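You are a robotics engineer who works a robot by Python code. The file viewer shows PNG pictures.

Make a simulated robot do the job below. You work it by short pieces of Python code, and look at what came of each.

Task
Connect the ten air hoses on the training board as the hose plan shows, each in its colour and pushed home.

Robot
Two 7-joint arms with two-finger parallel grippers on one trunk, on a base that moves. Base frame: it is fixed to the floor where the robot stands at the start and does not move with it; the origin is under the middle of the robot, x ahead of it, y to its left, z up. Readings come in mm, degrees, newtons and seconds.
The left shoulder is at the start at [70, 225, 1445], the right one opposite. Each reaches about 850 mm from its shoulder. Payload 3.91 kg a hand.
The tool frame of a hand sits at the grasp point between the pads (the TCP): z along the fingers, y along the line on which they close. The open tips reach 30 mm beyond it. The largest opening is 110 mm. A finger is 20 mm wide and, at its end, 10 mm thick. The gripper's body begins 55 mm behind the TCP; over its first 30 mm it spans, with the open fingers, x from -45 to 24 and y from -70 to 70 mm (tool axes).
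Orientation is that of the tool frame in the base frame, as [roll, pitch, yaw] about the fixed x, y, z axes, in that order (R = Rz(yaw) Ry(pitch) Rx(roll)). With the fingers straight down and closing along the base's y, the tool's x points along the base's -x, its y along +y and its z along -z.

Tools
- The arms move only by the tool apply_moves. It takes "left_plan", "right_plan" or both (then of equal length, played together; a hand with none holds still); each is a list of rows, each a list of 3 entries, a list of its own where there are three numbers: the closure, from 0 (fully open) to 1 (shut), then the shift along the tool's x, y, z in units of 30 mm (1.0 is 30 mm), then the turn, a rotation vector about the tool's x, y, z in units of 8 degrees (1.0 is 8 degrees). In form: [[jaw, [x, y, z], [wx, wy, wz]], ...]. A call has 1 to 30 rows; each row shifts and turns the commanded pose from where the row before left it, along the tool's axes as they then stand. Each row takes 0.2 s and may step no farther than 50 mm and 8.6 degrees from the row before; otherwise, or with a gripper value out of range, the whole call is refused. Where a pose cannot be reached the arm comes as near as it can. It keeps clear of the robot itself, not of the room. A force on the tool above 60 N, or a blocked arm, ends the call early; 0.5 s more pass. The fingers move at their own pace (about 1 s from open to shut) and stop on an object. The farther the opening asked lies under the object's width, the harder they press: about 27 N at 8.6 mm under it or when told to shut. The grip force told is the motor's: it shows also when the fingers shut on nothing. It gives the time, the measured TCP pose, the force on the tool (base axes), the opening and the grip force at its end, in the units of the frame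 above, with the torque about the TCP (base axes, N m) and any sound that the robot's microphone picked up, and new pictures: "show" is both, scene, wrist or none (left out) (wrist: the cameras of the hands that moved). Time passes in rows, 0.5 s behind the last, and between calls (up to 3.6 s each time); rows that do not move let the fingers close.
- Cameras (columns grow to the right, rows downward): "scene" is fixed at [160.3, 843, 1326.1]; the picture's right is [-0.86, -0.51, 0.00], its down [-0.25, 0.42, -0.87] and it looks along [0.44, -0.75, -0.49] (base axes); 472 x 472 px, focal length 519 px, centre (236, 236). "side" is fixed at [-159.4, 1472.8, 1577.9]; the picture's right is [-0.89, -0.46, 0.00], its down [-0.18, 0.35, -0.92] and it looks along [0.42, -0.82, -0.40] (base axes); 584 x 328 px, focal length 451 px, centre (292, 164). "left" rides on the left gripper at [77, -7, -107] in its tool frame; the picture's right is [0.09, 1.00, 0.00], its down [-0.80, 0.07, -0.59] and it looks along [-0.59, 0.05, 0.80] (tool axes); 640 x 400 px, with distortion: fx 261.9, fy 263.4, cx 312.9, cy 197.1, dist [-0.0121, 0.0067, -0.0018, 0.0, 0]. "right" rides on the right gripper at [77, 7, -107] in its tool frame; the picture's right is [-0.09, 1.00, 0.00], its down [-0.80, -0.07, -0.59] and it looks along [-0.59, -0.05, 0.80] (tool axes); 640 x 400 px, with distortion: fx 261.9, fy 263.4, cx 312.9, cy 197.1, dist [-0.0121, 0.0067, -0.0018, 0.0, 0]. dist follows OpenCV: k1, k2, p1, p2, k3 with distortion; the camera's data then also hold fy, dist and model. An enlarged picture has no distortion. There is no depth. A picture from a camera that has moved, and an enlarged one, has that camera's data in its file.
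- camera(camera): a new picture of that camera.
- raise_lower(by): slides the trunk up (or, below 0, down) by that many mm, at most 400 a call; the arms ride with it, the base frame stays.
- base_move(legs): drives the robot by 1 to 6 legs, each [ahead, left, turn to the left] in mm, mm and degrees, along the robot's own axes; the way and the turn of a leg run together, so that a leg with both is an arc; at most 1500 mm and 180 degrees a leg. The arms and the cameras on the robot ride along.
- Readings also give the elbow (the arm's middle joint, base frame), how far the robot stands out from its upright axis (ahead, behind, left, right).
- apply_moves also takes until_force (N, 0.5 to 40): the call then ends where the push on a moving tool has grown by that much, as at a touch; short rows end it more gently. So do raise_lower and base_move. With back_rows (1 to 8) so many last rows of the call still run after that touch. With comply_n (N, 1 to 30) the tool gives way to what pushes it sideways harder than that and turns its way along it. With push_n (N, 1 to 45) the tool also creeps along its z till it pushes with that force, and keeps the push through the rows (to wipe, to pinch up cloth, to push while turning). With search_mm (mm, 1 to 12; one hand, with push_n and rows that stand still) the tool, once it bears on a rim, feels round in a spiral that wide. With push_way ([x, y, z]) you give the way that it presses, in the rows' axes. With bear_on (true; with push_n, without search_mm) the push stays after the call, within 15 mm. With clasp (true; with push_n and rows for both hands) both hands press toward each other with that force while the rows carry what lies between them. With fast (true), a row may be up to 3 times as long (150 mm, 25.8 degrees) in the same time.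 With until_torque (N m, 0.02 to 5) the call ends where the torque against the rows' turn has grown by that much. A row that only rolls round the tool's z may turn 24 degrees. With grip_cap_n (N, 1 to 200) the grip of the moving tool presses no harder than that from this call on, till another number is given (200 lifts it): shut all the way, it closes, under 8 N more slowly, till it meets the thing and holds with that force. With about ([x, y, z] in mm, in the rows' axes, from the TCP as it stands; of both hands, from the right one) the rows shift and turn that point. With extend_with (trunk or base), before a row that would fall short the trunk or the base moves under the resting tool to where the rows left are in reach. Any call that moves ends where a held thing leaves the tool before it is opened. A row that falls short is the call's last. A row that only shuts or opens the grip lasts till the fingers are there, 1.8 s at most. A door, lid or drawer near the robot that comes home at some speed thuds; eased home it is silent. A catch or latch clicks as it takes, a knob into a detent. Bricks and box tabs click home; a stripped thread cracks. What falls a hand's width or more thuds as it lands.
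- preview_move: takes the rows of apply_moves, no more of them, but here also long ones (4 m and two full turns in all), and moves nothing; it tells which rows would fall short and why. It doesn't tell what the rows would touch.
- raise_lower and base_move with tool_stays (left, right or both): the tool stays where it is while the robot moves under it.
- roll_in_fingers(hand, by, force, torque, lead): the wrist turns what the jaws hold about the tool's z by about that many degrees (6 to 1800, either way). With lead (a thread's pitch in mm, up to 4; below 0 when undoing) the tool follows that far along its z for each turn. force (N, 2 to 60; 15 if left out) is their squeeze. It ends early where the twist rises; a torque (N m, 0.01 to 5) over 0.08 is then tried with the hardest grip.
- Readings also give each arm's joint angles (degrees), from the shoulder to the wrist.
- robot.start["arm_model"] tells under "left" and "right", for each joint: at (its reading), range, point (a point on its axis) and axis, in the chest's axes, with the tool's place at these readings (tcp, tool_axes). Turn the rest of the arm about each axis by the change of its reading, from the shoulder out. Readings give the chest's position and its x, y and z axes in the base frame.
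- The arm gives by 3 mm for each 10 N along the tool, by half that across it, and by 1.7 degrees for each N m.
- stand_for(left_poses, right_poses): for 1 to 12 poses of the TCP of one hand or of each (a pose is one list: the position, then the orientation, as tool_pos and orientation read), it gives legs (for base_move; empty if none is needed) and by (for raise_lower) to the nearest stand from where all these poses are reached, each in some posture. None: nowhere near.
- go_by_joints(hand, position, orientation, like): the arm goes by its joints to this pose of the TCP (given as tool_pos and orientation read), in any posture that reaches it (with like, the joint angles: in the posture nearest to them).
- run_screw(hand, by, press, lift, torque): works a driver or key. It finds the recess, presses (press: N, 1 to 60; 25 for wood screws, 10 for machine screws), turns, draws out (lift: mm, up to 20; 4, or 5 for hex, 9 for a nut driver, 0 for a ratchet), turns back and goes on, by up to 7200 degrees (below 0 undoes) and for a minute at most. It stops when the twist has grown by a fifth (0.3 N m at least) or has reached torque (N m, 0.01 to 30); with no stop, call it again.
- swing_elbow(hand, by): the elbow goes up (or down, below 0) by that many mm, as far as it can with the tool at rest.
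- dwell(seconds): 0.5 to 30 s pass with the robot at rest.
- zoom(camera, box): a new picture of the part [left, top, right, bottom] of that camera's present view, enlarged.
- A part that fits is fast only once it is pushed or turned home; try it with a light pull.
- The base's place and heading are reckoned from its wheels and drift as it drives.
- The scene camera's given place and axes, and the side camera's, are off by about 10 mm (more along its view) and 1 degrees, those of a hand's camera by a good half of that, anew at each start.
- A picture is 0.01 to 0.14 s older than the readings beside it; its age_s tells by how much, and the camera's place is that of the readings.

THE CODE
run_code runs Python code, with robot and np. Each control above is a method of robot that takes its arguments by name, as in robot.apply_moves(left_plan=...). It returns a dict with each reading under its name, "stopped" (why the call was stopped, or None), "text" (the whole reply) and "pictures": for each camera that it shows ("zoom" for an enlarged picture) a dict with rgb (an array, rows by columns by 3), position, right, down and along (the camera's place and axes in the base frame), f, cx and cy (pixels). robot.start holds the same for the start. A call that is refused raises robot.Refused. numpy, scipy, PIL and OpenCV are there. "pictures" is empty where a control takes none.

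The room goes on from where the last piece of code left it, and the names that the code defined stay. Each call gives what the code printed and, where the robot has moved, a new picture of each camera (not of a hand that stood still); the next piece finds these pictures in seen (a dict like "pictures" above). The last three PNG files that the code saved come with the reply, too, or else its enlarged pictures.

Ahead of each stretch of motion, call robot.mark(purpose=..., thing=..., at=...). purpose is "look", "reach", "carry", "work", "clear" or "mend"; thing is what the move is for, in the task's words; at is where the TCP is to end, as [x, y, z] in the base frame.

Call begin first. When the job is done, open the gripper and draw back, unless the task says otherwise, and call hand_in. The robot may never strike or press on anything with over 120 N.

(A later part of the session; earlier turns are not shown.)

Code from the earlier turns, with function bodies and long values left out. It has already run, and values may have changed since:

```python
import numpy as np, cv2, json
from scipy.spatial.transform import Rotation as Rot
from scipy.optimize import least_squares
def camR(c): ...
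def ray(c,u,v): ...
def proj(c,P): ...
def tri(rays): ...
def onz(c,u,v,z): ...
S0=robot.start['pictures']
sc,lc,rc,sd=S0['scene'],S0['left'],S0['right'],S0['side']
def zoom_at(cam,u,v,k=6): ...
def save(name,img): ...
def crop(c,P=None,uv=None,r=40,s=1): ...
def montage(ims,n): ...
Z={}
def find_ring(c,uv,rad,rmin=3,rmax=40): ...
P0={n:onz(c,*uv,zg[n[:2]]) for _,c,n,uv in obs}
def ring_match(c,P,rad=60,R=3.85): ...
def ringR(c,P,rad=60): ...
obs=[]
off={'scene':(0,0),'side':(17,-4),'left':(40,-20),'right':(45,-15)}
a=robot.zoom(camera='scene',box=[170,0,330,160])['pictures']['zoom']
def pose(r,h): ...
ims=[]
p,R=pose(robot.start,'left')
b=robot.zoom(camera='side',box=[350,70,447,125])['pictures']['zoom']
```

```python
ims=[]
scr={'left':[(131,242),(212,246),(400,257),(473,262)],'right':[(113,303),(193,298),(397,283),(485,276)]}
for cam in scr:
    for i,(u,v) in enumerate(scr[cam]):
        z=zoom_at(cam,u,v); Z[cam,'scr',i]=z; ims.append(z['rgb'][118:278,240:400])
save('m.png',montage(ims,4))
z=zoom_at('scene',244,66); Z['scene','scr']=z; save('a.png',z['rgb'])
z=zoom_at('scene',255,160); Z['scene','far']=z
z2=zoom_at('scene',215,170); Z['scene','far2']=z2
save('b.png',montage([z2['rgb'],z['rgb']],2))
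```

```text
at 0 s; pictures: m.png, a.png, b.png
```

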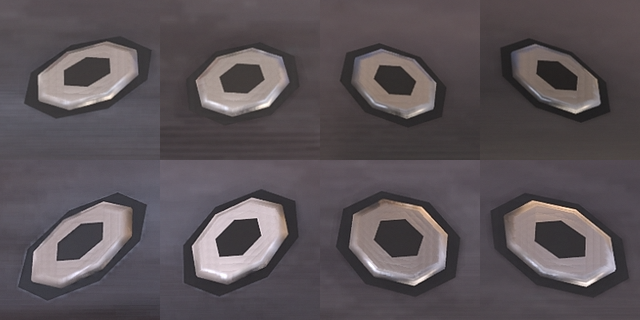

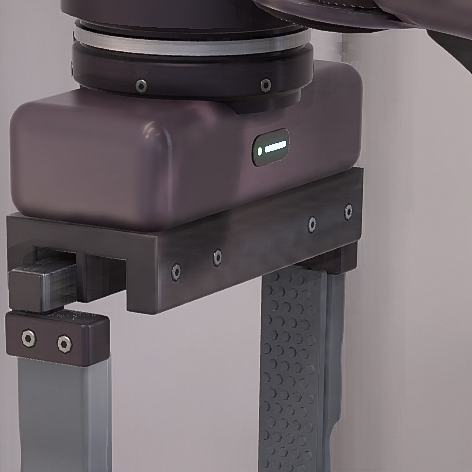

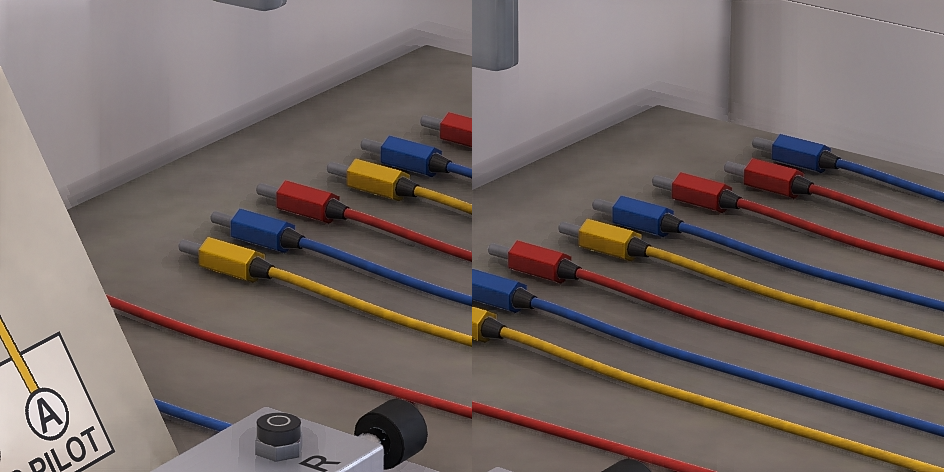

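```python
def corr(c,d):
    """camera dict with 6-dof correction d (mm, deg) in camera axes"""
    R=camR(c); R2=Rot.from_rotvec(np.radians(d[3:])).as_matrix().T@R
    o={k:v for k,v in c.items()}; o['position']=np.array(c['position'],float)+R.T@d[:3]
    o['right'],o['down'],o['along']=R2; return o
pobs=[o for o in obs if not(o[0]=='left' and o[2]=='SV_P')]
pobs+= [('right',Z['right','CC_R'],'CC_R',np.array([588.3,162.8])),('right',Z['right','CC_E'],'CC_E',np.array([350.6,172.9]))]
TL,TR=pose(robot.start,'left'),pose(robot.start,'right')
tobs=[] # cam, camdict, toolpose, name, uv
for cam,T,pts in(('left',TL,{(1,-1):(319,56),(-1,-1):(345,226),(1,1):(313,57),(-1,1):(262,219)}),('right',TR,{(1,-1):(246,136),(-1,-1):(309,298),(1,1):(290,109),(-1,1):(269,285)})):
    for (sx,sy),uv in pts.items(): tobs.append((cam,Z[cam,'fing',sy],T,('f',sx,sy),np.array(uv,float),2.5))
for cam,T,l in(('left',TL,[(87,73),(83,79),(74,80),(75,79)]),('right',TR,[(80,81),(79,78),(76,77),(79,78)])):
    for i,uv in enumerate(l): tobs.append((cam,Z[cam,'scr',i],T,('s',i),np.array(uv,float)+[240,118],1.5))
for i,uv in zip((3,2,1,0),[(176,272),(217,257),(312,225),(348,212)]): tobs.append(('scene',Z['scene','scr'],TL,('s',i),np.array(uv,float),1.))
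tobs+=[('scene',Z['scene','fing',-1],TL,('f',-1,-1),np.array([235.,288]),1.5),('scene',Z['scene','fing',-1],TL,('f',1,-1),np.array([293.,297]),1.5),('scene',Z['scene','fing',1],TL,('f',1,1),np.array([290.,304]),1.5)]
blocks={'CC':['CC_E','CC_R'],'SC':['SC_R','SC_E'],'CV':['CV_P','CV_A','CV_B','CV_X'],'SV':['SV_X','SV_B','SV_A','SV_P'],'CP':['CP_P','CP_A'],'SP':['SP_A','SP_P'],'A':['A4','A3','A2','A1']}
names=list(P0); cams=['scene','side','left','right']
extra=[]  # (cam,camdict,name,uv,sigma)
EP={}
def unpack(x):
    D={c:x[6*i:6*i+6] for i,c in enumerate(cams)}; i=24
    s=x[i:i+4]; i+=4; yaw=x[i]; i+=1
    e=np.array([np.sin(yaw),np.cos(yaw),0]); P={}
    for b,l in blocks.items():
        q=x[i:i+4]; i+=4
        for k,n in enumerate(l): P[n]=q[:3]+e*q[3]*k
    for n in EP: P[n]=x[i:i+3]; i+=3
    return D,s,yaw,P
def toolpt(n,s):
    if n[0]=='f': return np.array([n[1]*9.7,n[2]*55.1,29.7])
    return np.array([s[0],[-s[2],-s[3],s[3],s[2]][n[1]],s[1]])
def resid(x,verbose=False):
    D,s,yaw,P=unpack(x); r=[]
    for c in cams:
        sg=(8,1.) if c in('scene','side') else (4,.55)
        r+=list(D[c][:3]/sg[0])+list(D[c][3:]/sg[1])
    for cam,z,n,uv in pobs:
        e=proj(corr(z,D[cam]),P[n])-uv; r+=list(e/0.6)
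        if verbose: print(cam,n,e,end=' | ')
    for cam,z,n,uv,sg in extra:
        e=proj(corr(z,D[cam]),P[n])-uv; r+=list(e/sg)
        if verbose: print(cam,n,e,end=' | ')
    for cam,z,(p,R),n,uv,sg in tobs:
        e=proj(corr(z,D[cam]),p+R@toolpt(n,s))-uv; r+=list(e/sg)
        if verbose: print(cam,n,e,end=' | ')
    for a,b in(('CC_E','SC_E'),('CV_P','SV_P'),('CP_P','SP_P')): r.append((P[a][2]-P[b][2])/0.2)
    zs=[P[n][2] for n in EP if n.startswith('tip')]
    if zs: r+=list((np.array(zs)-np.mean(zs))/0.3)
    return np.array(r)
x0=np.r_[np.zeros(24),[24,-62,50,27],0.09]
for b,l in blocks.items(): x0=np.r_[x0,P0[l[0]],np.linalg.norm(P0[l[1]]-P0[l[0]])]
sol=least_squares(resid,x0,loss='soft_l1',x_scale='jac')
D,scrw,yaw,PORT=unpack(sol.x); resid(sol.x,True)
print();print(D,scrw,np.degrees(yaw))
for n in PORT: print(n,PORT[n])
cov=np.linalg.inv(sol.jac.T@sol.jac); print(np.sqrt(np.diag(cov)))
```

```text
scene CC_R [ 0.27 -0.08] | scene CC_E [0.1  0.07] | scene SC_E [0.07 0.04] | scene SC_R [-0.14  0.15] | scene CV_X [-0.05 -0.19] | scene CV_B [ 0.07 -0.1 ] | scene CV_A [-0.06 -0.03] | scene CV_P [-0.09 -0.2 ] | scene SV_P [-0.22  0.09] | scene SV_A [0.05 0.19] | scene SV_B [-0.04  0.13] | scene SV_X [-0.   -0.09] | scene CP_A [0.01 0.01] | scene CP_P [-0.01 -0.01] | scene A1 [-0.05  0.02] | scene A2 [-0.    0.07] | scene A3 [0.01 0.22] | scene A4 [-0.03  0.17] | scene SP_P [ 0.33 -0.03] | scene SP_A [0.16 0.08] | left CC_R [-0.1   0.43] | left CC_E [-0.18  0.2 ] | left SC_E [ 0.05 -0.15] | left SC_R [-0.11  0.14] | left CV_B [-0.09 -0.11] | left CV_A [0.04 0.18] | left CV_P [ 0.48 -0.37] | right CV_P [-0.68  0.03] | right SV_P [-0.07  0.14] | right SV_A [ 0.   -0.04] | right A3 [0.09 0.04] | right A4 [-0.11  0.14] | right SP_P [-0.02  0.07] | right SP_A [0.03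 0.19] | side CV_X [-0.33  0.29] | side CV_B [-0.18  0.09] | side CV_A [-0.11  0.07] | side SV_P [ 0.25 -0.1 ] | side SV_A [ 0.4  -0.09] | side A1 [ 0.03 -0.23] | side A2 [ 0.19 -0.27] | side A3 [ 0.26 -0.25] | side SP_P [-0.65  0.73] | right CC_R [ 0.34 -0.49] | right CC_E [ 0.25 -0.1 ] | left ('f', 1, -1) [-0.44 -1.63] | left ('f', -1, -1) [0.24 3.98] | left ('f', 1, 1) [-2.97 -1.8 ] | left ('f', -1, 1) [-3.21  0.45] | right ('f', 1, -1) [ 2.48 -1.49] | right ('f', -1, -1) [3.49 0.71] | right ('f', 1, 1) [-0.61 -2.93] | right ('f', -1, 1) [-0.15 -0.73] | left ('s', 0) [0.32 0.45] | left ('s', 1) [0.14 0.51] | left ('s', 2) [-0.5   0.23] | left ('s', 3) [ 0.61 -3.88] | right ('s', 0) [ 0.21 -0.18] | right ('s', 1) [-1.03 -1.06] | right ('s', 2) [-0.01  0.62] | right ('s', 3) [0.27 0.74] | scene ('s', 3) [0.23 0.23] | scene ('s', 2) [0.4  0.73] | scene ('s', 1) [-0.93 -0.25] | scene ('s', 0) [-0.64 -0.03] | scene ('f', -1, -1) [-1.07 -4.46] | scene ('f', 1, -1) [-2.69 -3.28] | scene ('f', 1, 1) [ 2.31 -5.19] | 
{'scene': array([ 2.54, -4.23, -4.85, -0.56, -0.42, -0.97]), 'side': array([-16.36,  -2.32, -37.74,  -0.22,   0.08,  -0.75]), 'left': array([ 2.63,  4.79, -3.01,  0.46, -0.42,  0.14]), 'right': array([ 2.72, -3.56,  3.7 ,  0.09,  0.29,  1.13])} [ 23.02 -63.25  45.59  24.99] 4.6337518841408825
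CC_E [644.92 289.09 907.39]
CC_R [652.65 384.52 907.39]
SC_R [630.06 106.23 907.46]
SC_E [637.79 201.59 907.46]
CV_P [526.25 306.72 901.77]
CV_A [529.47 346.49 901.77]
CV_B [532.7  386.27 901.77]
CV_X [535.92 426.05 901.77]
SV_X [508.08  83.99 901.83]
SV_B [511.31 123.81 901.83]
SV_A [514.54 163.64 901.83]
SV_P [517.77 203.46 901.83]
CP_P [419.79 403.67 898.28]
CP_A [423.01 443.43 898.28]
SP_A [393.93  85.46 898.28]
SP_P [397.14 125.16 898.28]
A4 [403.89 207.75 894.24]
A3 [406.96 245.54 894.24]
A2 [410.02 283.34 894.24]
A1 [413.08 321.13 894.24]
[1.4  1.72 1.05 0.12 0.09 0.12 4.84 4.31 3.39 0.15 0.18 0.17 0.13 0.35 0.32 0.13 0.07 0.05 0.1  0.28 0.32 0.09 0.04 0.04 0.4  0.35 0.24 0.13 0.   0.51 0.39
 0.57 0.18 0.43 0.26 0.58 0.21 0.55 0.39 0.46 0.08 0.47 0.36 0.43 0.12 0.71 0.64 0.5  0.22 0.51 0.3  0.46 0.17 0.53 0.4  0.46 0.1 ]
at 0 s; pictures: none, as the robot has not moved
```

```python
def cmask(rgb,col):
    f=cv2.GaussianBlur(rgb,(0,0),0.5).astype(np.float32); r,g,b=f[...,0],f[...,1],f[...,2]
    if col=='red': return (r>1.75*g+4)&(r>1.5*b+4)&(r>45)
    if col=='blue': return (b>1.55*r+4)&(b>1.2*g)&(b>45)
    if col=='yellow': return (r>1.9*b+10)&(g>1.5*b+6)&(g>0.55*r)&(r>70)
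def body_contour(c,uv,col,er=0):
    m=cmask(c['rgb'],col).astype(np.uint8)
    m=cv2.morphologyEx(m,cv2.MORPH_CLOSE,np.ones((3,3),np.uint8))
    n,lab,st,cen=cv2.connectedComponentsWithStats(m)
    best=None
    for i in range(1,n):
        if st[i,4]<150: continue
        d=np.linalg.norm(cen[i]-uv)
        if best is None or d<best[0]: best=(d,i)
    if best is None: return None
    cs,_=cv2.findContours((lab==best[1]).astype(np.uint8),cv2.RETR_EXTERNAL,cv2.CHAIN_APPROX_NONE)
    cn=max(cs,key=len)[:,0,:].astype(float)
    return cn
PL={'L':26.,'R':7.5,'pin':15.}
def prism(C,a,up,L=None,Rc=None,roll=0):
    L=L or PL['L']; Rc=Rc or PL['R']
    a=a/np.linalg.norm(a); s=np.cross(up,a); s/=np.linalg.norm(s); u=np.cross(a,s)
    an=np.radians(np.arange(6)*60+roll)
    ring=Rc*(np.outer(np.cos(an),s)+np.outer(np.sin(an),u))
    return np.r_[C+a*L/2+ring,C-a*L/2+ring]
from scipy.spatial import ConvexHull
def hull_dist(uvs,pts):
    eq=ConvexHull(uvs).equations
    return (pts@eq[:,:2].T+eq[:,2]).max(1)
COL=[None,'blue','red','yellow','blue','red','yellow','blue','red','red','blue']
nearR={2:(380,203),3:(354,173),4:(331,179),5:(305,183),6:(278,177),7:(256,181),8:(232,178),9:(205,168),10:(179,173)}
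farL={1:(249,196),2:(213,217),5:(133,186),6:(108,184),7:(89,183),8:(62,178),9:(35,166),10:(13,167)}
scC,sdC,lcC,rcC=[corr(S0[k],D[k]) for k in cams]
G={}
for i,uv in nearR.items(): G[i,'n']=onz(rcC,*uv,848)
for i,uv in farL.items(): G[i,'f']=onz(lcC,*uv,848)
G[1,'n']=onz(scC,359,240,848); G[3,'f']=onz(scC,214,174,848); G[4,'f']=onz(scC,219,169,848)
for k in sorted(G): print(k,G[k],proj(scC,G[k]))
views={}
ims=[]
for k in sorted(G):
    views[k]=[]
    for cam,c in(('scene',scC),('left',lcC),('right',rcC)):
        if cam=='left' and not(k[1]=='f' and k[0] in farL): continue
        if cam=='right' and not(k[1]=='n' and k[0] in nearR): continue
        if cam=='scene' and k in((1,'f'),(2,'f')): continue
        z=zoom_at(cam,*proj(c,G[k])); zc=corr(z,D[cam]); cn=body_contour(zc,proj(zc,G[k]),COL[k[0]])
        views[k].append((cam,z,cn))
        zz=dict(zc); zz['rgb']=zc['rgb'].copy()
        if cn is not None: cv2.polylines(zz['rgb'],[cn.astype(np.int32)],True,(0,255,0),1)
        im=crop(zz,G[k],r=70).copy(); cv2.circle(im,(70,70),2,(255,255,255),-1); cv2.putText(im,cam[0]+str(k),(1,10),0,0.4,(0,255,0),1); ims.append(im)
save('m.png',montage(ims,8))
```

```text
(1, 'f') [794.03   8.67 848.  ] [183.32 191.25]
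(1, 'n') [390.93   6.56 848.  ] [359. 240.]
(2, 'f') [845.68 -58.13 848.  ] [182.43 176.15]
(2, 'n') [449.31 -43.72 848.  ] [339.45 221.34]
(3, 'f') [ 790.48 -108.94  848.  ] [214. 174.]
(3, 'n') [392.1  -82.67 848.  ] [373.78 220.83]
(4, 'f') [ 797.29 -141.29  848.  ] [219. 169.]
(4, 'n') [ 398.34 -115.15  848.  ] [375.92 213.75]
(5, 'f') [ 790.31 -179.86  848.  ] [229.84 164.56]
(5, 'n') [ 400.91 -152.43  848.  ] [380.38 206.57]
(6, 'f') [ 789.89 -219.57  848.  ] [238.27 159.62]
(6, 'n') [ 386.82 -188.8   848.  ] [392.12 201.75]
(7, 'f') [ 790.62 -249.9   848.  ] [244.1  155.92]
(7, 'n') [ 389.91 -220.82  848.  ] [395.04 196.01]
(8, 'f') [ 784.59 -289.39  848.  ] [253.71 151.8 ]
(8, 'n') [ 381.35 -253.    848.  ] [403.05 191.68]
(9, 'f') [ 765.54 -320.79  848.  ] [265.79 149.66]
(9, 'n') [ 361.78 -284.95  848.  ] [415.66 188.62]
(10, 'f') [ 770.47 -355.91  848.  ] [270.36 145.49]
(10, 'n') [ 365.49 -323.14  848.  ] [418.36 182.47]
at 0 s; pictures: m.png
```

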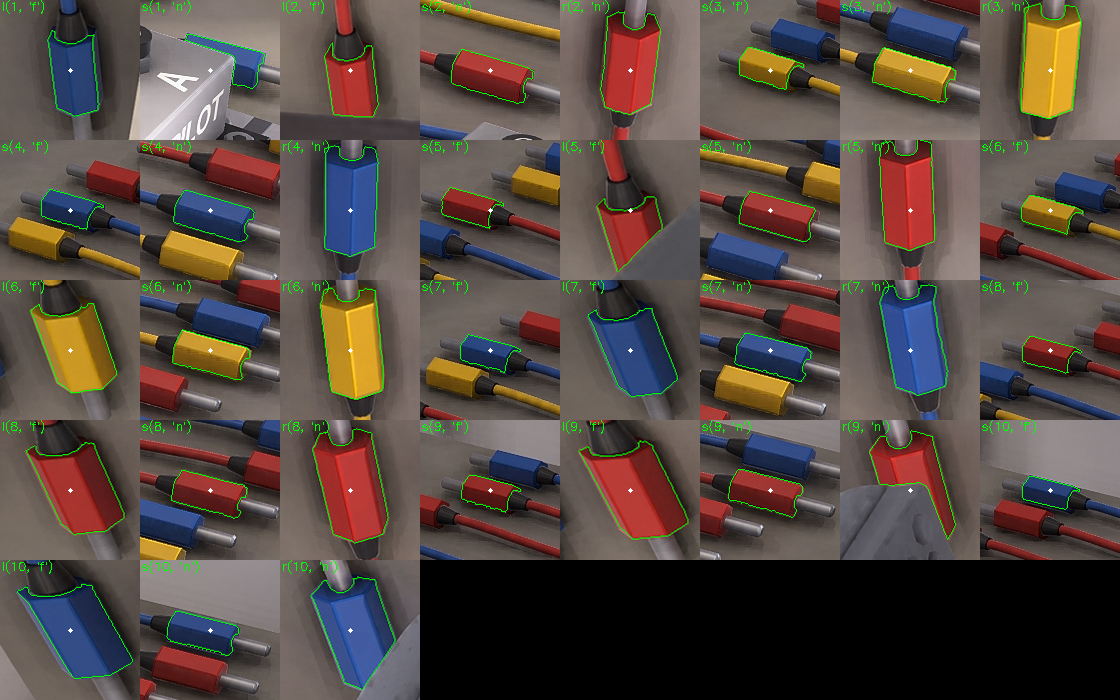

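```python
UP=np.array([0,0,1.])
def hullpts(cn,step=3):
    h=cv2.convexHull(cn.astype(np.float32))[:,0,:]
    # keep only contour points close to the convex hull
    eq=ConvexHull(cn).equations; d=(cn@eq[:,:2].T+eq[:,2]).max(1)
    return cn[d>-1.2][::step]
skip={('scene',(1,'n')),('left',(5,'f')),('right',(9,'n')),('left',(2,'f'))}
keys=sorted(G)
pv={k:[(cam,z,hullpts(cn)) for cam,z,cn in views[k] if (cam,k) not in skip] for k in keys}
keys2=[k for k in keys if pv[k]]
n0=len(sol.x)
def res2(x):
    r=list(resid(x[:n0])); D,s,yaw,P=unpack(x[:n0]); L,Rc,zc=x[n0:n0+3]
    for i,k in enumerate(keys2):
        cx,cy,ya=x[n0+3+3*i:n0+6+3*i]
        V=prism(np.array([cx,cy,zc]),np.array([np.cos(ya),np.sin(ya),0]),UP,L,Rc,30)
        for cam,z,pts in pv[k]:
            r+=list((hull_dist(proj(corr(z,D[cam]),V),pts)+0.5)/2.0)
        r.append((ya+0.03)/0.1)
    for b,sp in(('CC',96),('SC',96),('CV',40),('SV',40),('CP',40),('SP',40),('A',38)):
        l=blocks[b]; r.append((np.linalg.norm(P[l[0]]-P[l[1]])-sp)/0.15)
    return np.array(r)
x1=np.r_[sol.x,26,7.5,848,np.ravel([[G[k][0],G[k][1],0] for k in keys2])]
import time; t=time.time()
sol2=least_squares(res2,x1,loss='soft_l1',x_scale='jac',max_nfev=25); print(time.time()-t)
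D,scrw,yaw,PORT=unpack(sol2.x[:n0]); print(D,scrw,np.degrees(yaw),sol2.x[n0:n0+3])
PLUG={}
for i,k in enumerate(keys2):
    q=sol2.x[n0+3+3*i:n0+6+3*i]; PLUG[k]=(np.array([q[0],q[1],sol2.x[n0+2]]),q[2]); print(k,PLUG[k][0],np.degrees(q[2]).round(1))
for n in PORT: print(n,PORT[n])
print(np.sqrt(np.mean(sol2.fun**2)))
```

```text
51.48725390434265
{'scene': array([ 0.83, -2.95, -4.85, -0.5 , -0.36, -0.84]), 'side': array([-18.66,  -0.18, -38.37,  -0.16,   0.13,  -0.64]), 'left': array([ 2.9 ,  4.47, -3.16,  0.31, -0.57,  0.22]), 'right': array([ 2.92, -3.88,  3.65, -0.01,  0.19,  1.12])} [ 22.85 -62.93  45.93  25.17] 4.762077999761222 [ 23.72   6.83 845.25]
(1, 'f') [796.18   8.34 845.25] 0.3
(2, 'n') [449.08 -43.79 845.25] -2.3
(3, 'f') [ 794.64 -115.89  845.25] -4.6
(3, 'n') [391.22 -82.94 845.25] -4.4
(4, 'f') [ 800.19 -147.7   845.25] -3.9
(4, 'n') [ 397.2  -115.27  845.25] -4.5
(5, 'f') [ 801.48 -184.03  845.25] -4.3
(5, 'n') [ 398.16 -153.22  845.25] -4.0
(6, 'f') [ 790.   -221.52  845.25] -4.6
(6, 'n') [ 386.46 -188.86  845.25] -4.2
(7, 'f') [ 792.05 -252.91  845.25] -4.8
(7, 'n') [ 388.56 -220.31  845.25] -4.7
(8, 'f') [ 784.8  -291.57  845.25] -5.3
(8, 'n') [ 381.74 -253.94  845.25] -5.2
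(9, 'f') [ 766.53 -324.08  845.25] -5.4
(9, 'n') [ 363.55 -286.47  845.25] -4.9
(10, 'f') [ 771.26 -359.16  845.25] -3.9
(10, 'n') [ 367.72 -323.77  845.25] -6.2
CC_E [646.   288.99 906.92]
CC_R [653.96 384.54 906.92]
SC_R [630.75 105.88 906.97]
SC_E [638.71 201.46 906.97]
CV_P [527.26 306.88 901.1 ]
CV_A [530.57 346.68 901.1 ]
CV_B [533.89 386.48 901.1 ]
CV_X [537.21 426.28 901.1 ]
SV_X [508.72  83.96 901.19]
SV_B [512.04 123.82 901.19]
SV_A [515.36 163.67 901.19]
SV_P [518.68 203.53 901.19]
CP_P [420.95 404.11 897.44]
CP_A [424.27 443.95 897.44]
SP_A [394.59  85.54 897.45]
SP_P [397.91 125.35 897.45]
A4 [404.69 208.   893.35]
A3 [407.84 245.83 893.35]
A2 [410.99 283.66 893.35]
A1 [414.15 321.49 893.35]
0.6843281492625022
at 0 s; pictures: none, as the robot has not moved
```

```python
scC,sdC,lcC,rcC=[corr(S0[k],D[k]) for k in cams]
print('plan top right',tri([ray(scC,141,69),ray(sdC,225,102)]))
print('plan bottom left',tri([ray(scC,34,308),ray(sdC,189,213)]))
print('plan bottom right',tri([ray(scC,205,206),ray(lcC,267,152)]),onz(lcC,267,152,839))
print('plan bottom left (left cam)',onz(lcC,532,186,839))
print('table near right',onz(rcC,141,118,839),'near edge',onz(rcC,440,111,839),'far right',onz(scC,246,138,839),'near left',onz(scC,226,447,839))
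print('board near right',onz(rcC,453,131,855),'far right',onz(lcC,250,130,855),'near left',onz(scC,222,414,855),'far left',onz(scC,44,309,855))
print('wall corner',tri([ray(scC,259,140),ray(sdC,286,134)]))
print('wall foot',onz(rcC,240,40,0),onz(rcC,232,0,0))
print('base front',onz(rcC,340,25,150),onz(rcC,340,25,250))
print('H1 near',onz(scC,361,239.5,845.3))
AM=robot.start['arm_model']
def fk(h,q,pts=False):
    m=AM[h]; R=np.eye(3); t=np.zeros(3); ps=[];axs=[]
    for i in range(7):
        a=np.array(m['axis'][i]); a/=np.linalg.norm(a); p=np.array(m['point'][i])
        ps.append(R@p+t); axs.append(R@a)
        Ri=Rot.from_rotvec(a*np.radians(q[i]-m['at'][i])).as_matrix()
        t=R@(p-Ri@p)+t; R=R@Ri
    P=R@np.array(m['tcp'])+t; Rt=R@np.array(m['tool_axes']).T
    return (P,Rt,np.array(ps),np.array(axs)) if pts else (P,Rt)
print(fk('left',AM['left']['at']))
print(fk('left',[0,0,0,0,0,0,0],True)); print(fk('right',[0,0,0,0,0,0,0],True))
z=robot.zoom(camera='side',box=[300,200,520,328]); 
z=zoom_at('scene',358,238); Z['scene','h1n']=z; save('a.png',z['rgb'])
z=zoom_at('right',425,165); Z['right','h1n']=z; save('b.png',z['rgb'])
save('c.png',robot.zoom(camera='side',box=[300,180,584,328])['pictures']['zoom']['rgb'])
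```

```text
plan top right (array([ 983.33,  -84.38, 1058.62]), [16.6, 16.6])
plan bottom left (array([826.77, 405.78, 770.74]), [1.6, 1.6])
plan bottom right (array([714.09,  39.72, 845.55]), [1.3, 1.3]) [716.02  38.28 839.  ]
plan bottom left (left cam) [742.47 477.36 839.  ]
table near right [ 289.62 -344.57  839.  ] near edge [320.47  25.42 839.  ] far right [ 869.76 -396.4   839.  ] near left [364.01 516.92 839.  ]
board near right [341.32  38.69 855.  ] far right [676.21  18.05 855.  ] near left [385.16 491.93 855.  ] far left [713.91 464.9  855.  ]
wall corner (array([ 798.89, -319.52,  860.84]), [13.9, 13.9])
wall foot [ 282.75 -396.4     0.  ] [ 161.01 -392.41    0.  ]
base front [264.21 -28.62 150.  ] [257.62 -38.21 250.  ]
H1 near [389.71  -0.23 845.3 ]
(array([ 599.4,   99.8, -349.5]), array([[-1.,  0.,  0.],
       [-0.,  1., -0.],
       [-0., -0., -1.]]))
(array([  68.31,  225.27, -849.7 ]), array([[-1.,  0.,  0.],
       [-0.,  1., -0.],
       [-0., -0., -1.]]), array([[  65.7 ,  155.5 ,    0.3 ],
       [  65.71,  225.5 ,    0.3 ],
       [  65.98,  225.42,  -89.71],
       [  86.57,  225.39, -299.59],
       [  67.41,  225.36, -584.69],
       [  67.67,  225.26, -659.69],
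       [  67.86,  225.28, -714.69]]), array([[ 0., -1.,  0.],
       [ 1.,  0.,  0.],
       [-0.,  0.,  1.],
       [-0., -1.,  0.],
       [ 1., -0.,  0.],
       [-0., -1.,  0.],
       [-0.,  0.,  1.]]))
(array([  68.18, -224.71, -849.56]), array([[-1., -0.,  0.],
       [-0.,  1., -0.],
       [-0., -0., -1.]]), array([[  65.7 , -154.5 ,    0.4 ],
       [  65.66, -224.5 ,    0.49],
       [  65.96, -224.49,  -89.55],
       [  86.55, -224.61, -299.48],
       [  67.37, -224.69, -584.55],
       [  67.62, -224.74, -659.56],
       [  67.73, -224.71, -714.56]]), array([[ 0., -1.,  0.],
       [-1.,  0., -0.],
       [ 0., -0., -1.],
       [ 0., -1.,  0.],
       [-1., -0., -0.],
       [ 0., -1.,  0.],
       [ 0., -0., -1.]]))
at 0 s; pictures: a.png, b.png, c.png
```

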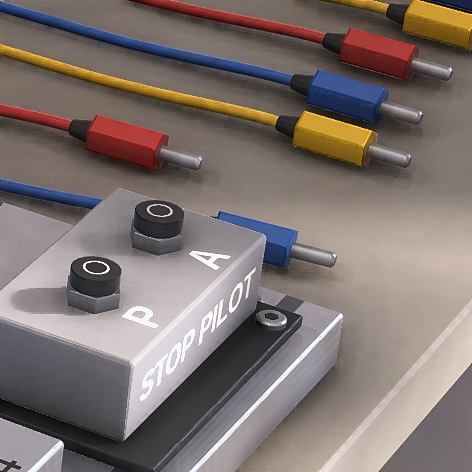

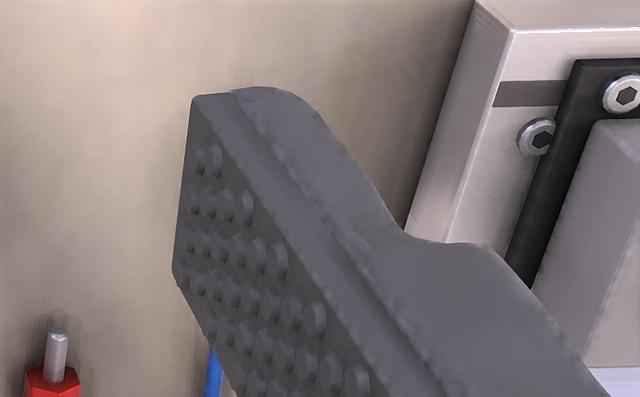

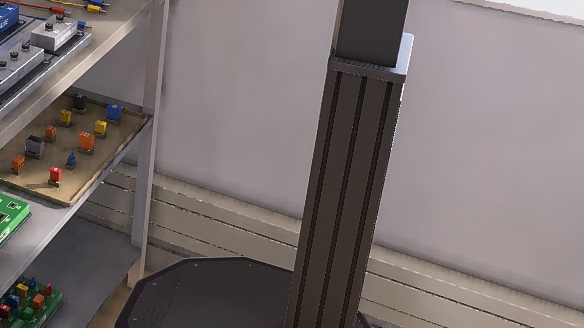

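```python
def plane_from(c,a,b):
    o,d1=ray(c,*a);_,d2=ray(c,*b);n=np.cross(d1,d2);return n/np.linalg.norm(n),o
def hit(c,uv,n,o):
    p,d=ray(c,*uv);return p+d*((o-p)@n)/(d@n)
n,o=plane_from(rcC,(1,46),(126,243))
print('seam',hit(scC,(262,119.5),n,o),hit(scC,(471,158),n,o),hit(sdC,(286,121),n,o),hit(sdC,(465,157),n,o))
ey=np.array([np.sin(yaw),np.cos(yaw),0]); ex=np.array([np.cos(yaw),-np.sin(yaw),0])
print('plan top right',hit(scC,(141,69),ey,np.array([716,38,839])))
print('plan top left',hit(sdC,(149,131),ey,np.array([748,477,839])), 'bottom left',onz(scC,34,308,839))
# pin length from right camera
for k in((3,'n'),(4,'n'),(5,'n')):
    C,ya=PLUG[k]; a=-np.array([np.cos(ya),np.sin(ya),0])
    z=corr(zoom_at('right',*proj(rcC,C+a*10)),D['right']); zs=corr(Z['scene','h1n'],D['scene'])
    ims=[]
    for c in(z,zs):
        cc=dict(c);cc['rgb']=c['rgb'].copy()
        for s in(-19,-12,12,24,26,28,30):
            u,v=proj(c,C+a*s); cv2.circle(cc['rgb'],(int(round(u)),int(round(v))),1,(0,255,0),-1)
        ims.append(crop(cc,C+a*6,r=130,s=2))
    if k==(3,'n'): save('a.png',montage(ims,2))
zs=corr(Z['scene','h1n'],D['scene'])
print('H1 near tip',onz(zs,334,259,845.3),'front',onz(zs,291,250,845.3))
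print('SP block top corners',onz(zs,265,235,884),onz(zs,132,360,884),onz(zs,119,189,884),'board corner',onz(zs,342,315,855))
```

```text
seam [ 859.47 -470.35  875.75] [ 274.24 -393.22  903.41] [ 908.54 -501.17  849.43] [  -6.2  -415.38  858.42]
plan top right [ 874.6    24.79 1104.11]
plan top left [ 915.74  463.03 1087.77] bottom left [747.46 458.45 839.  ]
H1 near tip [365.66  -5.12 845.3 ] front [378.85  -3.4  845.3 ]
SP block top corners [370.52  59.81 884.  ] [378.26 144.64 884.  ] [416.59  56.42 884.  ] board corner [349.03  42.62 855.  ]
at 0 s; pictures: a.png
```

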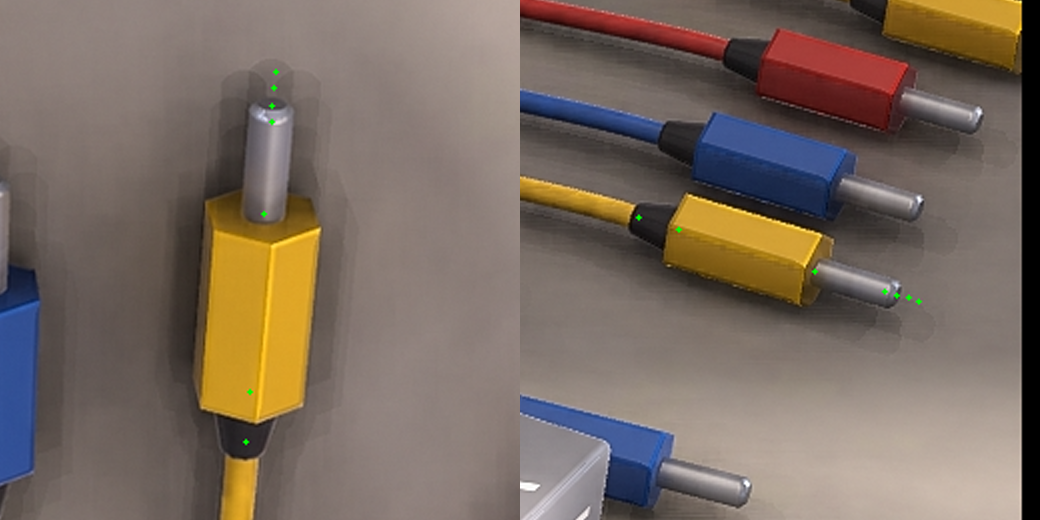

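```python
def rodr(a,t):
    K=np.array([[0,-a[2],a[1]],[a[2],0,-a[0]],[-a[1],a[0],0]]); return np.eye(3)+np.sin(t)*K+(1-np.cos(t))*K@K
_AM={h:dict(a=[np.array(a)/np.linalg.norm(a) for a in AM[h]['axis']],p=[np.array(p) for p in AM[h]['point']],at=np.array(AM[h]['at']),tcp=np.array(AM[h]['tcp']),R=np.array(AM[h]['tool_axes']).T,rng=np.array(AM[h]['range'])) for h in AM}
def fk(h,q,pts=False):
    m=_AM[h]; R=np.eye(3); t=np.zeros(3); ps=[];axs=[]
    for i in range(7):
        a=m['a'][i];p=m['p'][i]; ps.append(R@p+t); axs.append(R@a)
        Ri=rodr(a,np.radians(q[i]-m['at'][i])); t=R@(p-Ri@p)+t; R=R@Ri
    P=R@m['tcp']+t; Rt=R@m['R']
    return (P,Rt,np.array(ps),np.array(axs)) if pts else (P,Rt)
def logR(R):
    v=np.array([R[2,1]-R[1,2],R[0,2]-R[2,0],R[1,0]-R[0,1]])/2; s=np.linalg.norm(v); c=(np.trace(R)-1)/2
    if s<1e-6: return v if c>0 else Rot.from_matrix(R).as_rotvec()
    return v/s*np.arctan2(s,c)
def ik(h,P,R,q0,it=80,center=0.0):
    rng=_AM[h]['rng']; q=np.array(q0,float); mid=rng.mean(1); half=(rng[:,1]-rng[:,0])/2
    for k in range(it):
        p,r,ps,ax=fk(h,q,True); e=np.r_[P-p,200*logR(R@r.T)]
        J=np.r_[np.cross(ax,p-ps).T,200*ax.T]
        Ji=J.T@np.linalg.inv(J@J.T+100*np.eye(6)); dq=Ji@e
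        if center and k<it-10:
            u=(q-mid)/half; g=-center*u**7; dq+= (np.eye(7)-Ji@J)@g
        dq*=min(1,0.3/(np.abs(dq).max()+1e-9)); q=np.clip(q+np.degrees(dq),rng[:,0],rng[:,1])
        if not center and np.linalg.norm(e)<0.3: break
    p,r,ps,ax=fk(h,q,True); err=np.linalg.norm(np.r_[P-p,200*logR(R@r.T)])
    return q,err,np.minimum(q-rng[:,0],rng[:,1]-q).min(),ps
def Rins(az,th=35):
    h=np.array([np.cos(np.radians(az)),np.sin(np.radians(az)),0]); t=np.radians(th)
    z=-np.sin(t)*h-np.cos(t)*UP; x=np.cos(t)*h-np.sin(t)*UP
    return np.c_[x,np.cross(z,x),z]
def Rgrasp(a,th=35):
    t=np.radians(th); z=np.cos(t)*a-np.sin(t)*UP; x=np.sin(t)*a+np.cos(t)*UP
    return np.c_[x,np.cross(z,x),z]
PLUG[1,'n']=(np.array([391.5,-1.8,845.25]),np.radians(7.5)) # refined later
def best(h,P,R,chest):
    out=None
    for q0 in([30,20,0,70,0,-60,0],[10,40,-40,80,20,-40,0]):
        q,err,mg,ps=ik(h,P-chest,R,q0,it=45,center=0.5)
        if out is None or (err>2,-mg)<(out[1]>2,-out[2]): out=(q,err,mg,ps+chest)
        if err<2: break
    return out
t=time.time()
for by,bz in((0,1445),(100,1445),(100,1345),(160,1400),(160,1345)):
    ch=np.array([4,by,bz]); print('== base y',by,'z',bz)
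    for th in(35,45):
      for k in(1,2,5,10):
        C,ya=PLUG[k,'n']; a=-np.array([np.cos(ya),np.sin(ya),0]); R=Rgrasp(a,th)
        q,err,mg,ps=best('right',C-R@[0,0,22],R,ch); print(' grasp',th,k,q.round(0),round(err),round(mg),'elbow',ps[3].round(0))
print(time.time()-t)
```

```text
== base y 0 z 1445
 grasp 35 1 [  35.  -20.   -7.   19.   -0. -107.   15.] 64 3 elbow [ 246. -119. 1226.]
 grasp 35 2 [  37.  -15.    2.   22.   -0. -107.   16.] 78 8 elbow [ 262. -147. 1227.]
 grasp 35 5 [  36.   -6.    3.   19.   -0. -108.    8.] 32 7 elbow [ 261. -196. 1216.]
 grasp 35 10 [  34.    9.    5.   19.    0. -108.   -6.] 20 7 elbow [ 251. -275. 1211.]
 grasp 45 1 [ 43. -20.  -7.   5.  -6. -93.  20.] 28 3 elbow [ 276. -120. 1254.]
 grasp 45 2 [  39.  -15.   -0.   19.   -0. -100.   16.] 51 8 elbow [ 267. -145. 1233.]
 grasp 45 5 [ 38.  -5.   3.  15.  -3. -98.  11.] 0 13 elbow [ 271. -197. 1224.]
 grasp 45 10 [  27.    9.   10.   32.   -8. -105.    1.] 0 10 elbow [ 222. -274. 1191.]
== base y 100 z 1445
 grasp 35 1 [  35.  -12.   -6.   19.   -0. -108.    7.] 39 7 elbow [ 255.  -63. 1217.]
 grasp 35 2 [  39.   -7.    2.   19.   -0. -109.    8.] 66 6 elbow [ 272.  -90. 1226.]
 grasp 35 5 [  45.    3.    3.    2.   -0. -101.   -0.] 29 0 elbow [ 297. -144. 1249.]
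 grasp 35 10 [  33.   18.    6.   19.    0. -107.  -14.] 42 8 elbow [ 243. -220. 1219.]
 grasp 45 1 [ 40. -12.  -6.  12.   0. -97.   7.] 5 10 elbow [ 272.  -61. 1232.]
 grasp 45 2 [  38.   -7.    1.   21.   -0. -101.    8.] 35 14 elbow [ 270.  -90. 1224.]
 grasp 45 5 [  37.    3.    4.   18.   -3. -100.    2.] 0 15 elbow [ 265. -142. 1217.]
 grasp 45 10 [ 35.  18.   7.  17.   0. -98. -14.] 9 15 elbow [ 250. -220. 1225.]
== base y 100 z 1345
 grasp 35 1 [  33.  -11.  -11.   36.    8. -115.    1.] 48 0 elbow [ 245.  -63. 1109.]
 grasp 35 2 [  54.   -6.    4.    2.    0. -110.    9.] 11 0 elbow [ 324.  -92. 1189.]
 grasp 35 5 [  30.    3.    3.   42.    1. -115.   -2.] 60 0 elbow [ 238. -140. 1097.]
 grasp 35 10 [  32.   18.   11.   34.  -11. -115.   -6.] 37 0 elbow [ 236. -223. 1116.]
 grasp 45 1 [  23.   -9.  -13.   55.    7. -115.    2.] 46 0 elbow [ 204.  -73. 1081.]
 grasp 45 2 [  36.   -7.   -3.   36.    8. -115.    2.] 14 0 elbow [ 263.  -87. 1118.]
 grasp 45 5 [  21.    2.    3.   59.    2. -115.   -2.] 53 0 elbow [ 198. -138. 1074.]
 grasp 45 10 [  21.   17.   13.   54.   -2. -115.  -14.] 35 0 elbow [ 191. -216. 1086.]
== base y 160 z 1400
 grasp 35 1 [  45.   -7.   -5.    7.   -0. -107.    2.] 1 5 elbow [ 294.  -26. 1204.]
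 grasp 35 2 [  41.   -2.    2.   19.   -0. -113.    3.] 39 2 elbow [ 284.  -57. 1190.]
 grasp 35 5 [  39.    8.    3.   19.    0. -112.   -6.] 11 3 elbow [ 271. -109. 1181.]
 grasp 35 10 [  36.   24.    5.   19.    1. -110.  -20.] 35 5 elbow [ 246. -188. 1191.]
 grasp 45 1 [  25.   -5.   -9.   44.    4. -115.   -2.] 0 0 elbow [ 214.  -37. 1138.]
 grasp 45 2 [  46.   -1.    2.   12.    0. -103.    3.] 5 10 elbow [ 299.  -57. 1206.]
 grasp 45 5 [  28.    7.    6.   40.   -3. -113.   -4.] 0 2 elbow [ 226. -106. 1147.]
 grasp 45 10 [ 43.  24.   5.   7.   0. -97. -20.] 2 5 elbow [ 272. -189. 1217.]
== base y 160 z 1345
 grasp 35 1 [  29.   -5.   -9.   43.    4. -115.   -1.] 62 0 elbow [ 234.  -35. 1095.]
 grasp 35 2 [  55.   -1.    2.    2.    0. -111.    3.] 8 0 elbow [ 327.  -59. 1190.]
 grasp 35 5 [  32.    8.    5.   38.   -2. -115.   -5.] 52 0 elbow [ 245. -109. 1105.]
 grasp 35 10 [  48.   25.   -1.    6.   -0. -109.  -21.] 3 4 elbow [ 285. -190. 1178.]
 grasp 45 1 [  21.   -4.  -10.   60.    4. -115.   -1.] 54 0 elbow [ 195.  -42. 1073.]
 grasp 45 2 [  35.   -2.   -0.   39.    4. -115.    0.] 21 0 elbow [ 258.  -55. 1111.]
 grasp 45 5 [  23.    8.    6.   56.    0. -115.   -7.] 47 0 elbow [ 203. -106. 1079.]
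 grasp 45 10 [  27.   23.   15.   41.   -8. -115.  -15.] 9 0 elbow [ 212. -186. 1110.]
1.5675671100616455
at 0 s; pictures: none, as the robot has not moved
```

```python
PLUG[2,'f']=(np.array([851.,-59.,845.25]),np.radians(-2.3))
rs=np.random.RandomState(0)
def best(h,P,R,chest,seeds=None):
    out=None
    for q0 in seeds or([30,20,0,70,0,-60,0],[10,40,-40,80,20,-40,0],[30,40,-60,60,0,-20,140],[30,40,-60,60,0,-20,-140],[30,10,40,60,0,-20,140],[30,10,40,60,0,-20,-140]):
        q,err,mg,ps=ik(h,P-chest,R,q0,it=45,center=0.3)
        if out is None or (max(err,2),-mg)<(max(out[1],2),-out[2]): out=(q,err,mg,ps+chest)
    return out
for by,bz in((60,1240),(120,1240),(120,1190)):
    ch=np.array([24,by,bz]); print('== base y',by,'z',bz)
    for k in(2,3,5,8,10):
        C,ya=PLUG[k,'f']; a=np.array([np.cos(ya),np.sin(ya),0]); R=Rgrasp(a,35)
        q,err,mg,ps=best('right',C-R@[0,0,22],R,ch); print(' grasp',k,q.round(0),round(err),round(mg),'elbow',ps[3].round(0))
    for az in(180,225,270):
        R=Rins(az); q,err,mg,ps=best('right',np.array([500,-100,1180])-R@[0,0,22],R,ch); print(' lift',az,q.round(0),round(err),round(mg),'elbow',ps[3].round(0))
    for h,azs in(('right',(180,210,240,270)),('left',(90,120,150,180))):
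      for n in('SC_R','CC_E','CC_R','SV_X','CV_A','CV_X','SP_A','A2','CP_A'):
        s=''
        for az in azs:
            R=Rins(az); q,err,mg,ps=best(h,PORT[n]+[0,0,30]-R@[0,0,22],R,ch,seeds=([30,20,0,70,0,-60,0],[10,50,-50,80,20,-40,0])); s+='  az%d e%d m%d'%(az,err,mg)
        print(' ',h,n,s)
```

```text
== base y 60 z 1240
 grasp 2 [  61.   -1.  -64.   18.   -5.  -23. -113.] 0 16 elbow [ 357. -142. 1104.]
 grasp 3 [ 61.  25. -85.  56. -10. -35. -87.] 0 48 elbow [ 337. -271. 1108.]
 grasp 5 [ 60.  30. -82.  55. -10. -28. -90.] 0 53 elbow [ 325. -300. 1110.]
 grasp 8 [ 58.  41. -80.  57. -10. -20. -92.] 0 55 elbow [ 294. -348. 1119.]
 grasp 10 [ 57.  47. -79.  54. -10. -11. -94.] 0 52 elbow [ 276. -371. 1126.]
 lift 180 [ 142.   46. -109.  126.  -78.    6.  169.] 0 3 elbow [ 230. -366. 1413.]
 lift 225 [125.  65. -95. 121. -70.  18. 110.] 0 14 elbow [ 209. -428. 1323.]
 lift 270 [ 130.   56. -109.  100.  -69.   48.   57.] 0 15 elbow [ 236. -402. 1354.]
  right SC_R   az180 e0 m21  az210 e0 m16  az240 e0 m12  az270 e0 m16
  right CC_E   az180 e78 m0  az210 e0 m2  az240 e0 m3  az270 e77 m0
  right CC_R   az180 e281 m0  az210 e208 m0  az240 e210 m0  az270 e250 m0
  right SV_X   az180 e0 m19  az210 e0 m21  az240 e0 m21  az270 e0 m23
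  right CV_A   az180 e103 m0  az210 e0 m0  az240 e0 m3  az270 e4 m0
  right CV_X   az180 e262 m0  az210 e177 m0  az240 e136 m0  az270 e205 m0
  right SP_A   az180 e0 m11  az210 e0 m11  az240 e0 m16  az270 e0 m23
  right A2   az180 e0 m7  az210 e0 m16  az240 e0 m8  az270 e100 m0
  right CP_A   az180 e264 m0  az210 e153 m0  az240 e104 m0  az270 e121 m0
  left SC_R   az90 e0 m19  az120 e0 m18  az150 e0 m15  az180 e0 m28
  left CC_E   az90 e0 m18  az120 e0 m19  az150 e0 m18  az180 e0 m28
  left CC_R   az90 e0 m13  az120 e0 m18  az150 e0 m19  az180 e0 m24
  left SV_X   az90 e0 m22  az120 e0 m21  az150 e0 m16  az180 e0 m21
  left CV_A   az90 e0 m16  az120 e0 m21  az150 e0 m25  az180 e0 m11
  left CV_X   az90 e0 m13  az120 e0 m19  az150 e0 m29  az180 e0 m24
  left SP_A   az90 e0 m22  az120 e0 m11  az150 e0 m7  az180 e0 m11
  left A2   az90 e0 m17  az120 e0 m14  az150 e0 m5  az180 e0 m0
  left CP_A   az90 e0 m6  az120 e0 m32  az150 e0 m19  az180 e0 m13
== base y 120 z 1240
 grasp 2 [  59.    9.  -62.   27.   -7.  -23. -114.] 0 25 elbow [ 350. -133. 1094.]
 grasp 3 [ 60.  31. -83.  57. -10. -30. -89.] 0 54 elbow [ 323. -242. 1110.]
 grasp 5 [ 60.  35. -82.  53. -10. -22. -91.] 0 51 elbow [ 314. -261. 1116.]
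 grasp 8 [ 59.  44. -80.  50. -10. -12. -93.] 0 48 elbow [ 289. -297. 1124.]
 grasp 10 [ 58.  47. -80.  44. -11.  -1. -95.] 0 42 elbow [ 279. -309. 1129.]
 lift 180 [ 144.   58. -112.  127.  -80.    5.  158.] 0 4 elbow [ 198. -349. 1379.]
 lift 225 [125.  73. -94. 118. -75.  21.  99.] 0 9 elbow [ 178. -386. 1300.]
 lift 270 [ 136.   59. -118.   96.  -75.   52.   45.] 0 9 elbow [ 215. -352. 1356.]
  right SC_R   az180 e0 m26  az210 e0 m17  az240 e0 m17  az270 e0 m19
  right CC_E   az180 e0 m5  az210 e0 m9  az240 e0 m12  az270 e0 m1
  right CC_R   az180 e230 m0  az210 e66 m0  az240 e74 m0  az270 e164 m0
  right SV_X   az180 e0 m21  az210 e0 m15  az240 e0 m21  az270 e0 m22
  right CV_A   az180 e0 m3  az210 e0 m8  az240 e0 m8  az270 e0 m13
  right CV_X   az180 e153 m0  az210 e39 m0  az240 e0 m0  az270 e78 m0
  right SP_A   az180 e0 m9  az210 e0 m6  az240 e0 m11  az270 e0 m21
  right A2   az180 e0 m11  az210 e0 m25  az240 e0 m9  az270 e0 m22
  right CP_A   az180 e138 m0  az210 e21 m0  az240 e4 m0  az270 e0 m0
  left SC_R   az90 e0 m18  az120 e0 m15  az150 e0 m16  az180 e0 m24
  left CC_E   az90 e0 m19  az120 e0 m19  az150 e0 m16  az180 e0 m28
  left CC_R   az90 e0 m19  az120 e0 m18  az150 e0 m18  az180 e0 m29
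  left SV_X   az90 e0 m23  az120 e0 m20  az150 e0 m21  az180 e0 m19
  left CV_A   az90 e0 m18  az120 e0 m21  az150 e0 m23  az180 e0 m19
  left CV_X   az90 e0 m16  az120 e0 m20  az150 e0 m26  az180 e0 m19
  left SP_A   az90 e0 m23  az120 e0 m17  az150 e0 m12  az180 e0 m10
  left A2   az90 e0 m19  az120 e0 m12  az150 e0 m4  az180 e0 m1
  left CP_A   az90 e0 m11  az120 e0 m24  az150 e0 m12  az180 e0 m7
== base y 120 z 1190
 grasp 2 [  61.   16.  -64.   41.  -13.  -30. -108.] 0 39 elbow [ 351. -170. 1056.]
 grasp 3 [ 63.  35. -79.  65. -17. -34. -88.] 0 58 elbow [ 320. -261. 1077.]
 grasp 5 [ 62.  40. -77.  61. -17. -26. -91.] 0 59 elbow [ 308. -281. 1082.]
 grasp 8 [ 61.  48. -75.  59. -17. -16. -93.] 0 57 elbow [ 279. -316. 1091.]
 grasp 10 [ 60.  52. -75.  53. -17.  -6. -96.] 0 51 elbow [ 265. -330. 1098.]
 lift 180 [ 151.   55. -112.  122.  -82.   13.  156.] 0 2 elbow [ 186. -338. 1353.]
 lift 225 [ 139.   69. -102.  113.  -77.   27.  100.] 0 7 elbow [ 177. -377. 1284.]
 lift 270 [ 144.   53. -124.   91.  -77.   59.   44.] 0 7 elbow [ 210. -335. 1341.]
  right SC_R   az180 e0 m22  az210 e0 m7  az240 e0 m18  az270 e0 m20
  right CC_E   az180 e0 m3  az210 e0 m5  az240 e0 m10  az270 e0 m1
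  right CC_R   az180 e171 m0  az210 e64 m0  az240 e65 m0  az270 e154 m0
  right SV_X   az180 e0 m14  az210 e0 m17  az240 e0 m21  az270 e0 m22
  right CV_A   az180 e0 m1  az210 e0 m4  az240 e35 m0  az270 e0 m13
  right CV_X   az180 e156 m0  az210 e65 m0  az240 e27 m0  az270 e75 m0
  right SP_A   az180 e0 m5  az210 e0 m1  az240 e0 m7  az270 e0 m18
  right A2   az180 e0 m4  az210 e0 m19  az240 e0 m7  az270 e0 m23
  right CP_A   az180 e147 m0  az210 e49 m0  az240 e64 m0  az270 e206 m0
  left SC_R   az90 e0 m19  az120 e0 m17  az150 e0 m8  az180 e0 m22
  left CC_E   az90 e0 m19  az120 e0 m19  az150 e0 m17  az180 e0 m24
  left CC_R   az90 e0 m18  az120 e0 m18  az150 e0 m18  az180 e0 m21
  left SV_X   az90 e0 m23  az120 e0 m21  az150 e0 m19  az180 e0 m12
  left CV_A   az90 e0 m17  az120 e0 m19  az150 e0 m19  az180 e0 m16
  left CV_X   az90 e0 m13  az120 e0 m17  az150 e0 m22  az180 e0 m16
  left SP_A   az90 e0 m22  az120 e0 m13  az150 e0 m9  az180 e0 m3
  left A2   az90 e0 m16  az120 e0 m8  az150 e5 m0  az180 e29 m0
  left CP_A   az90 e0 m5  az120 e0 m21  az150 e0 m8  az180 e0 m2
at 0 s; pictures: none, as the robot has not moved
```

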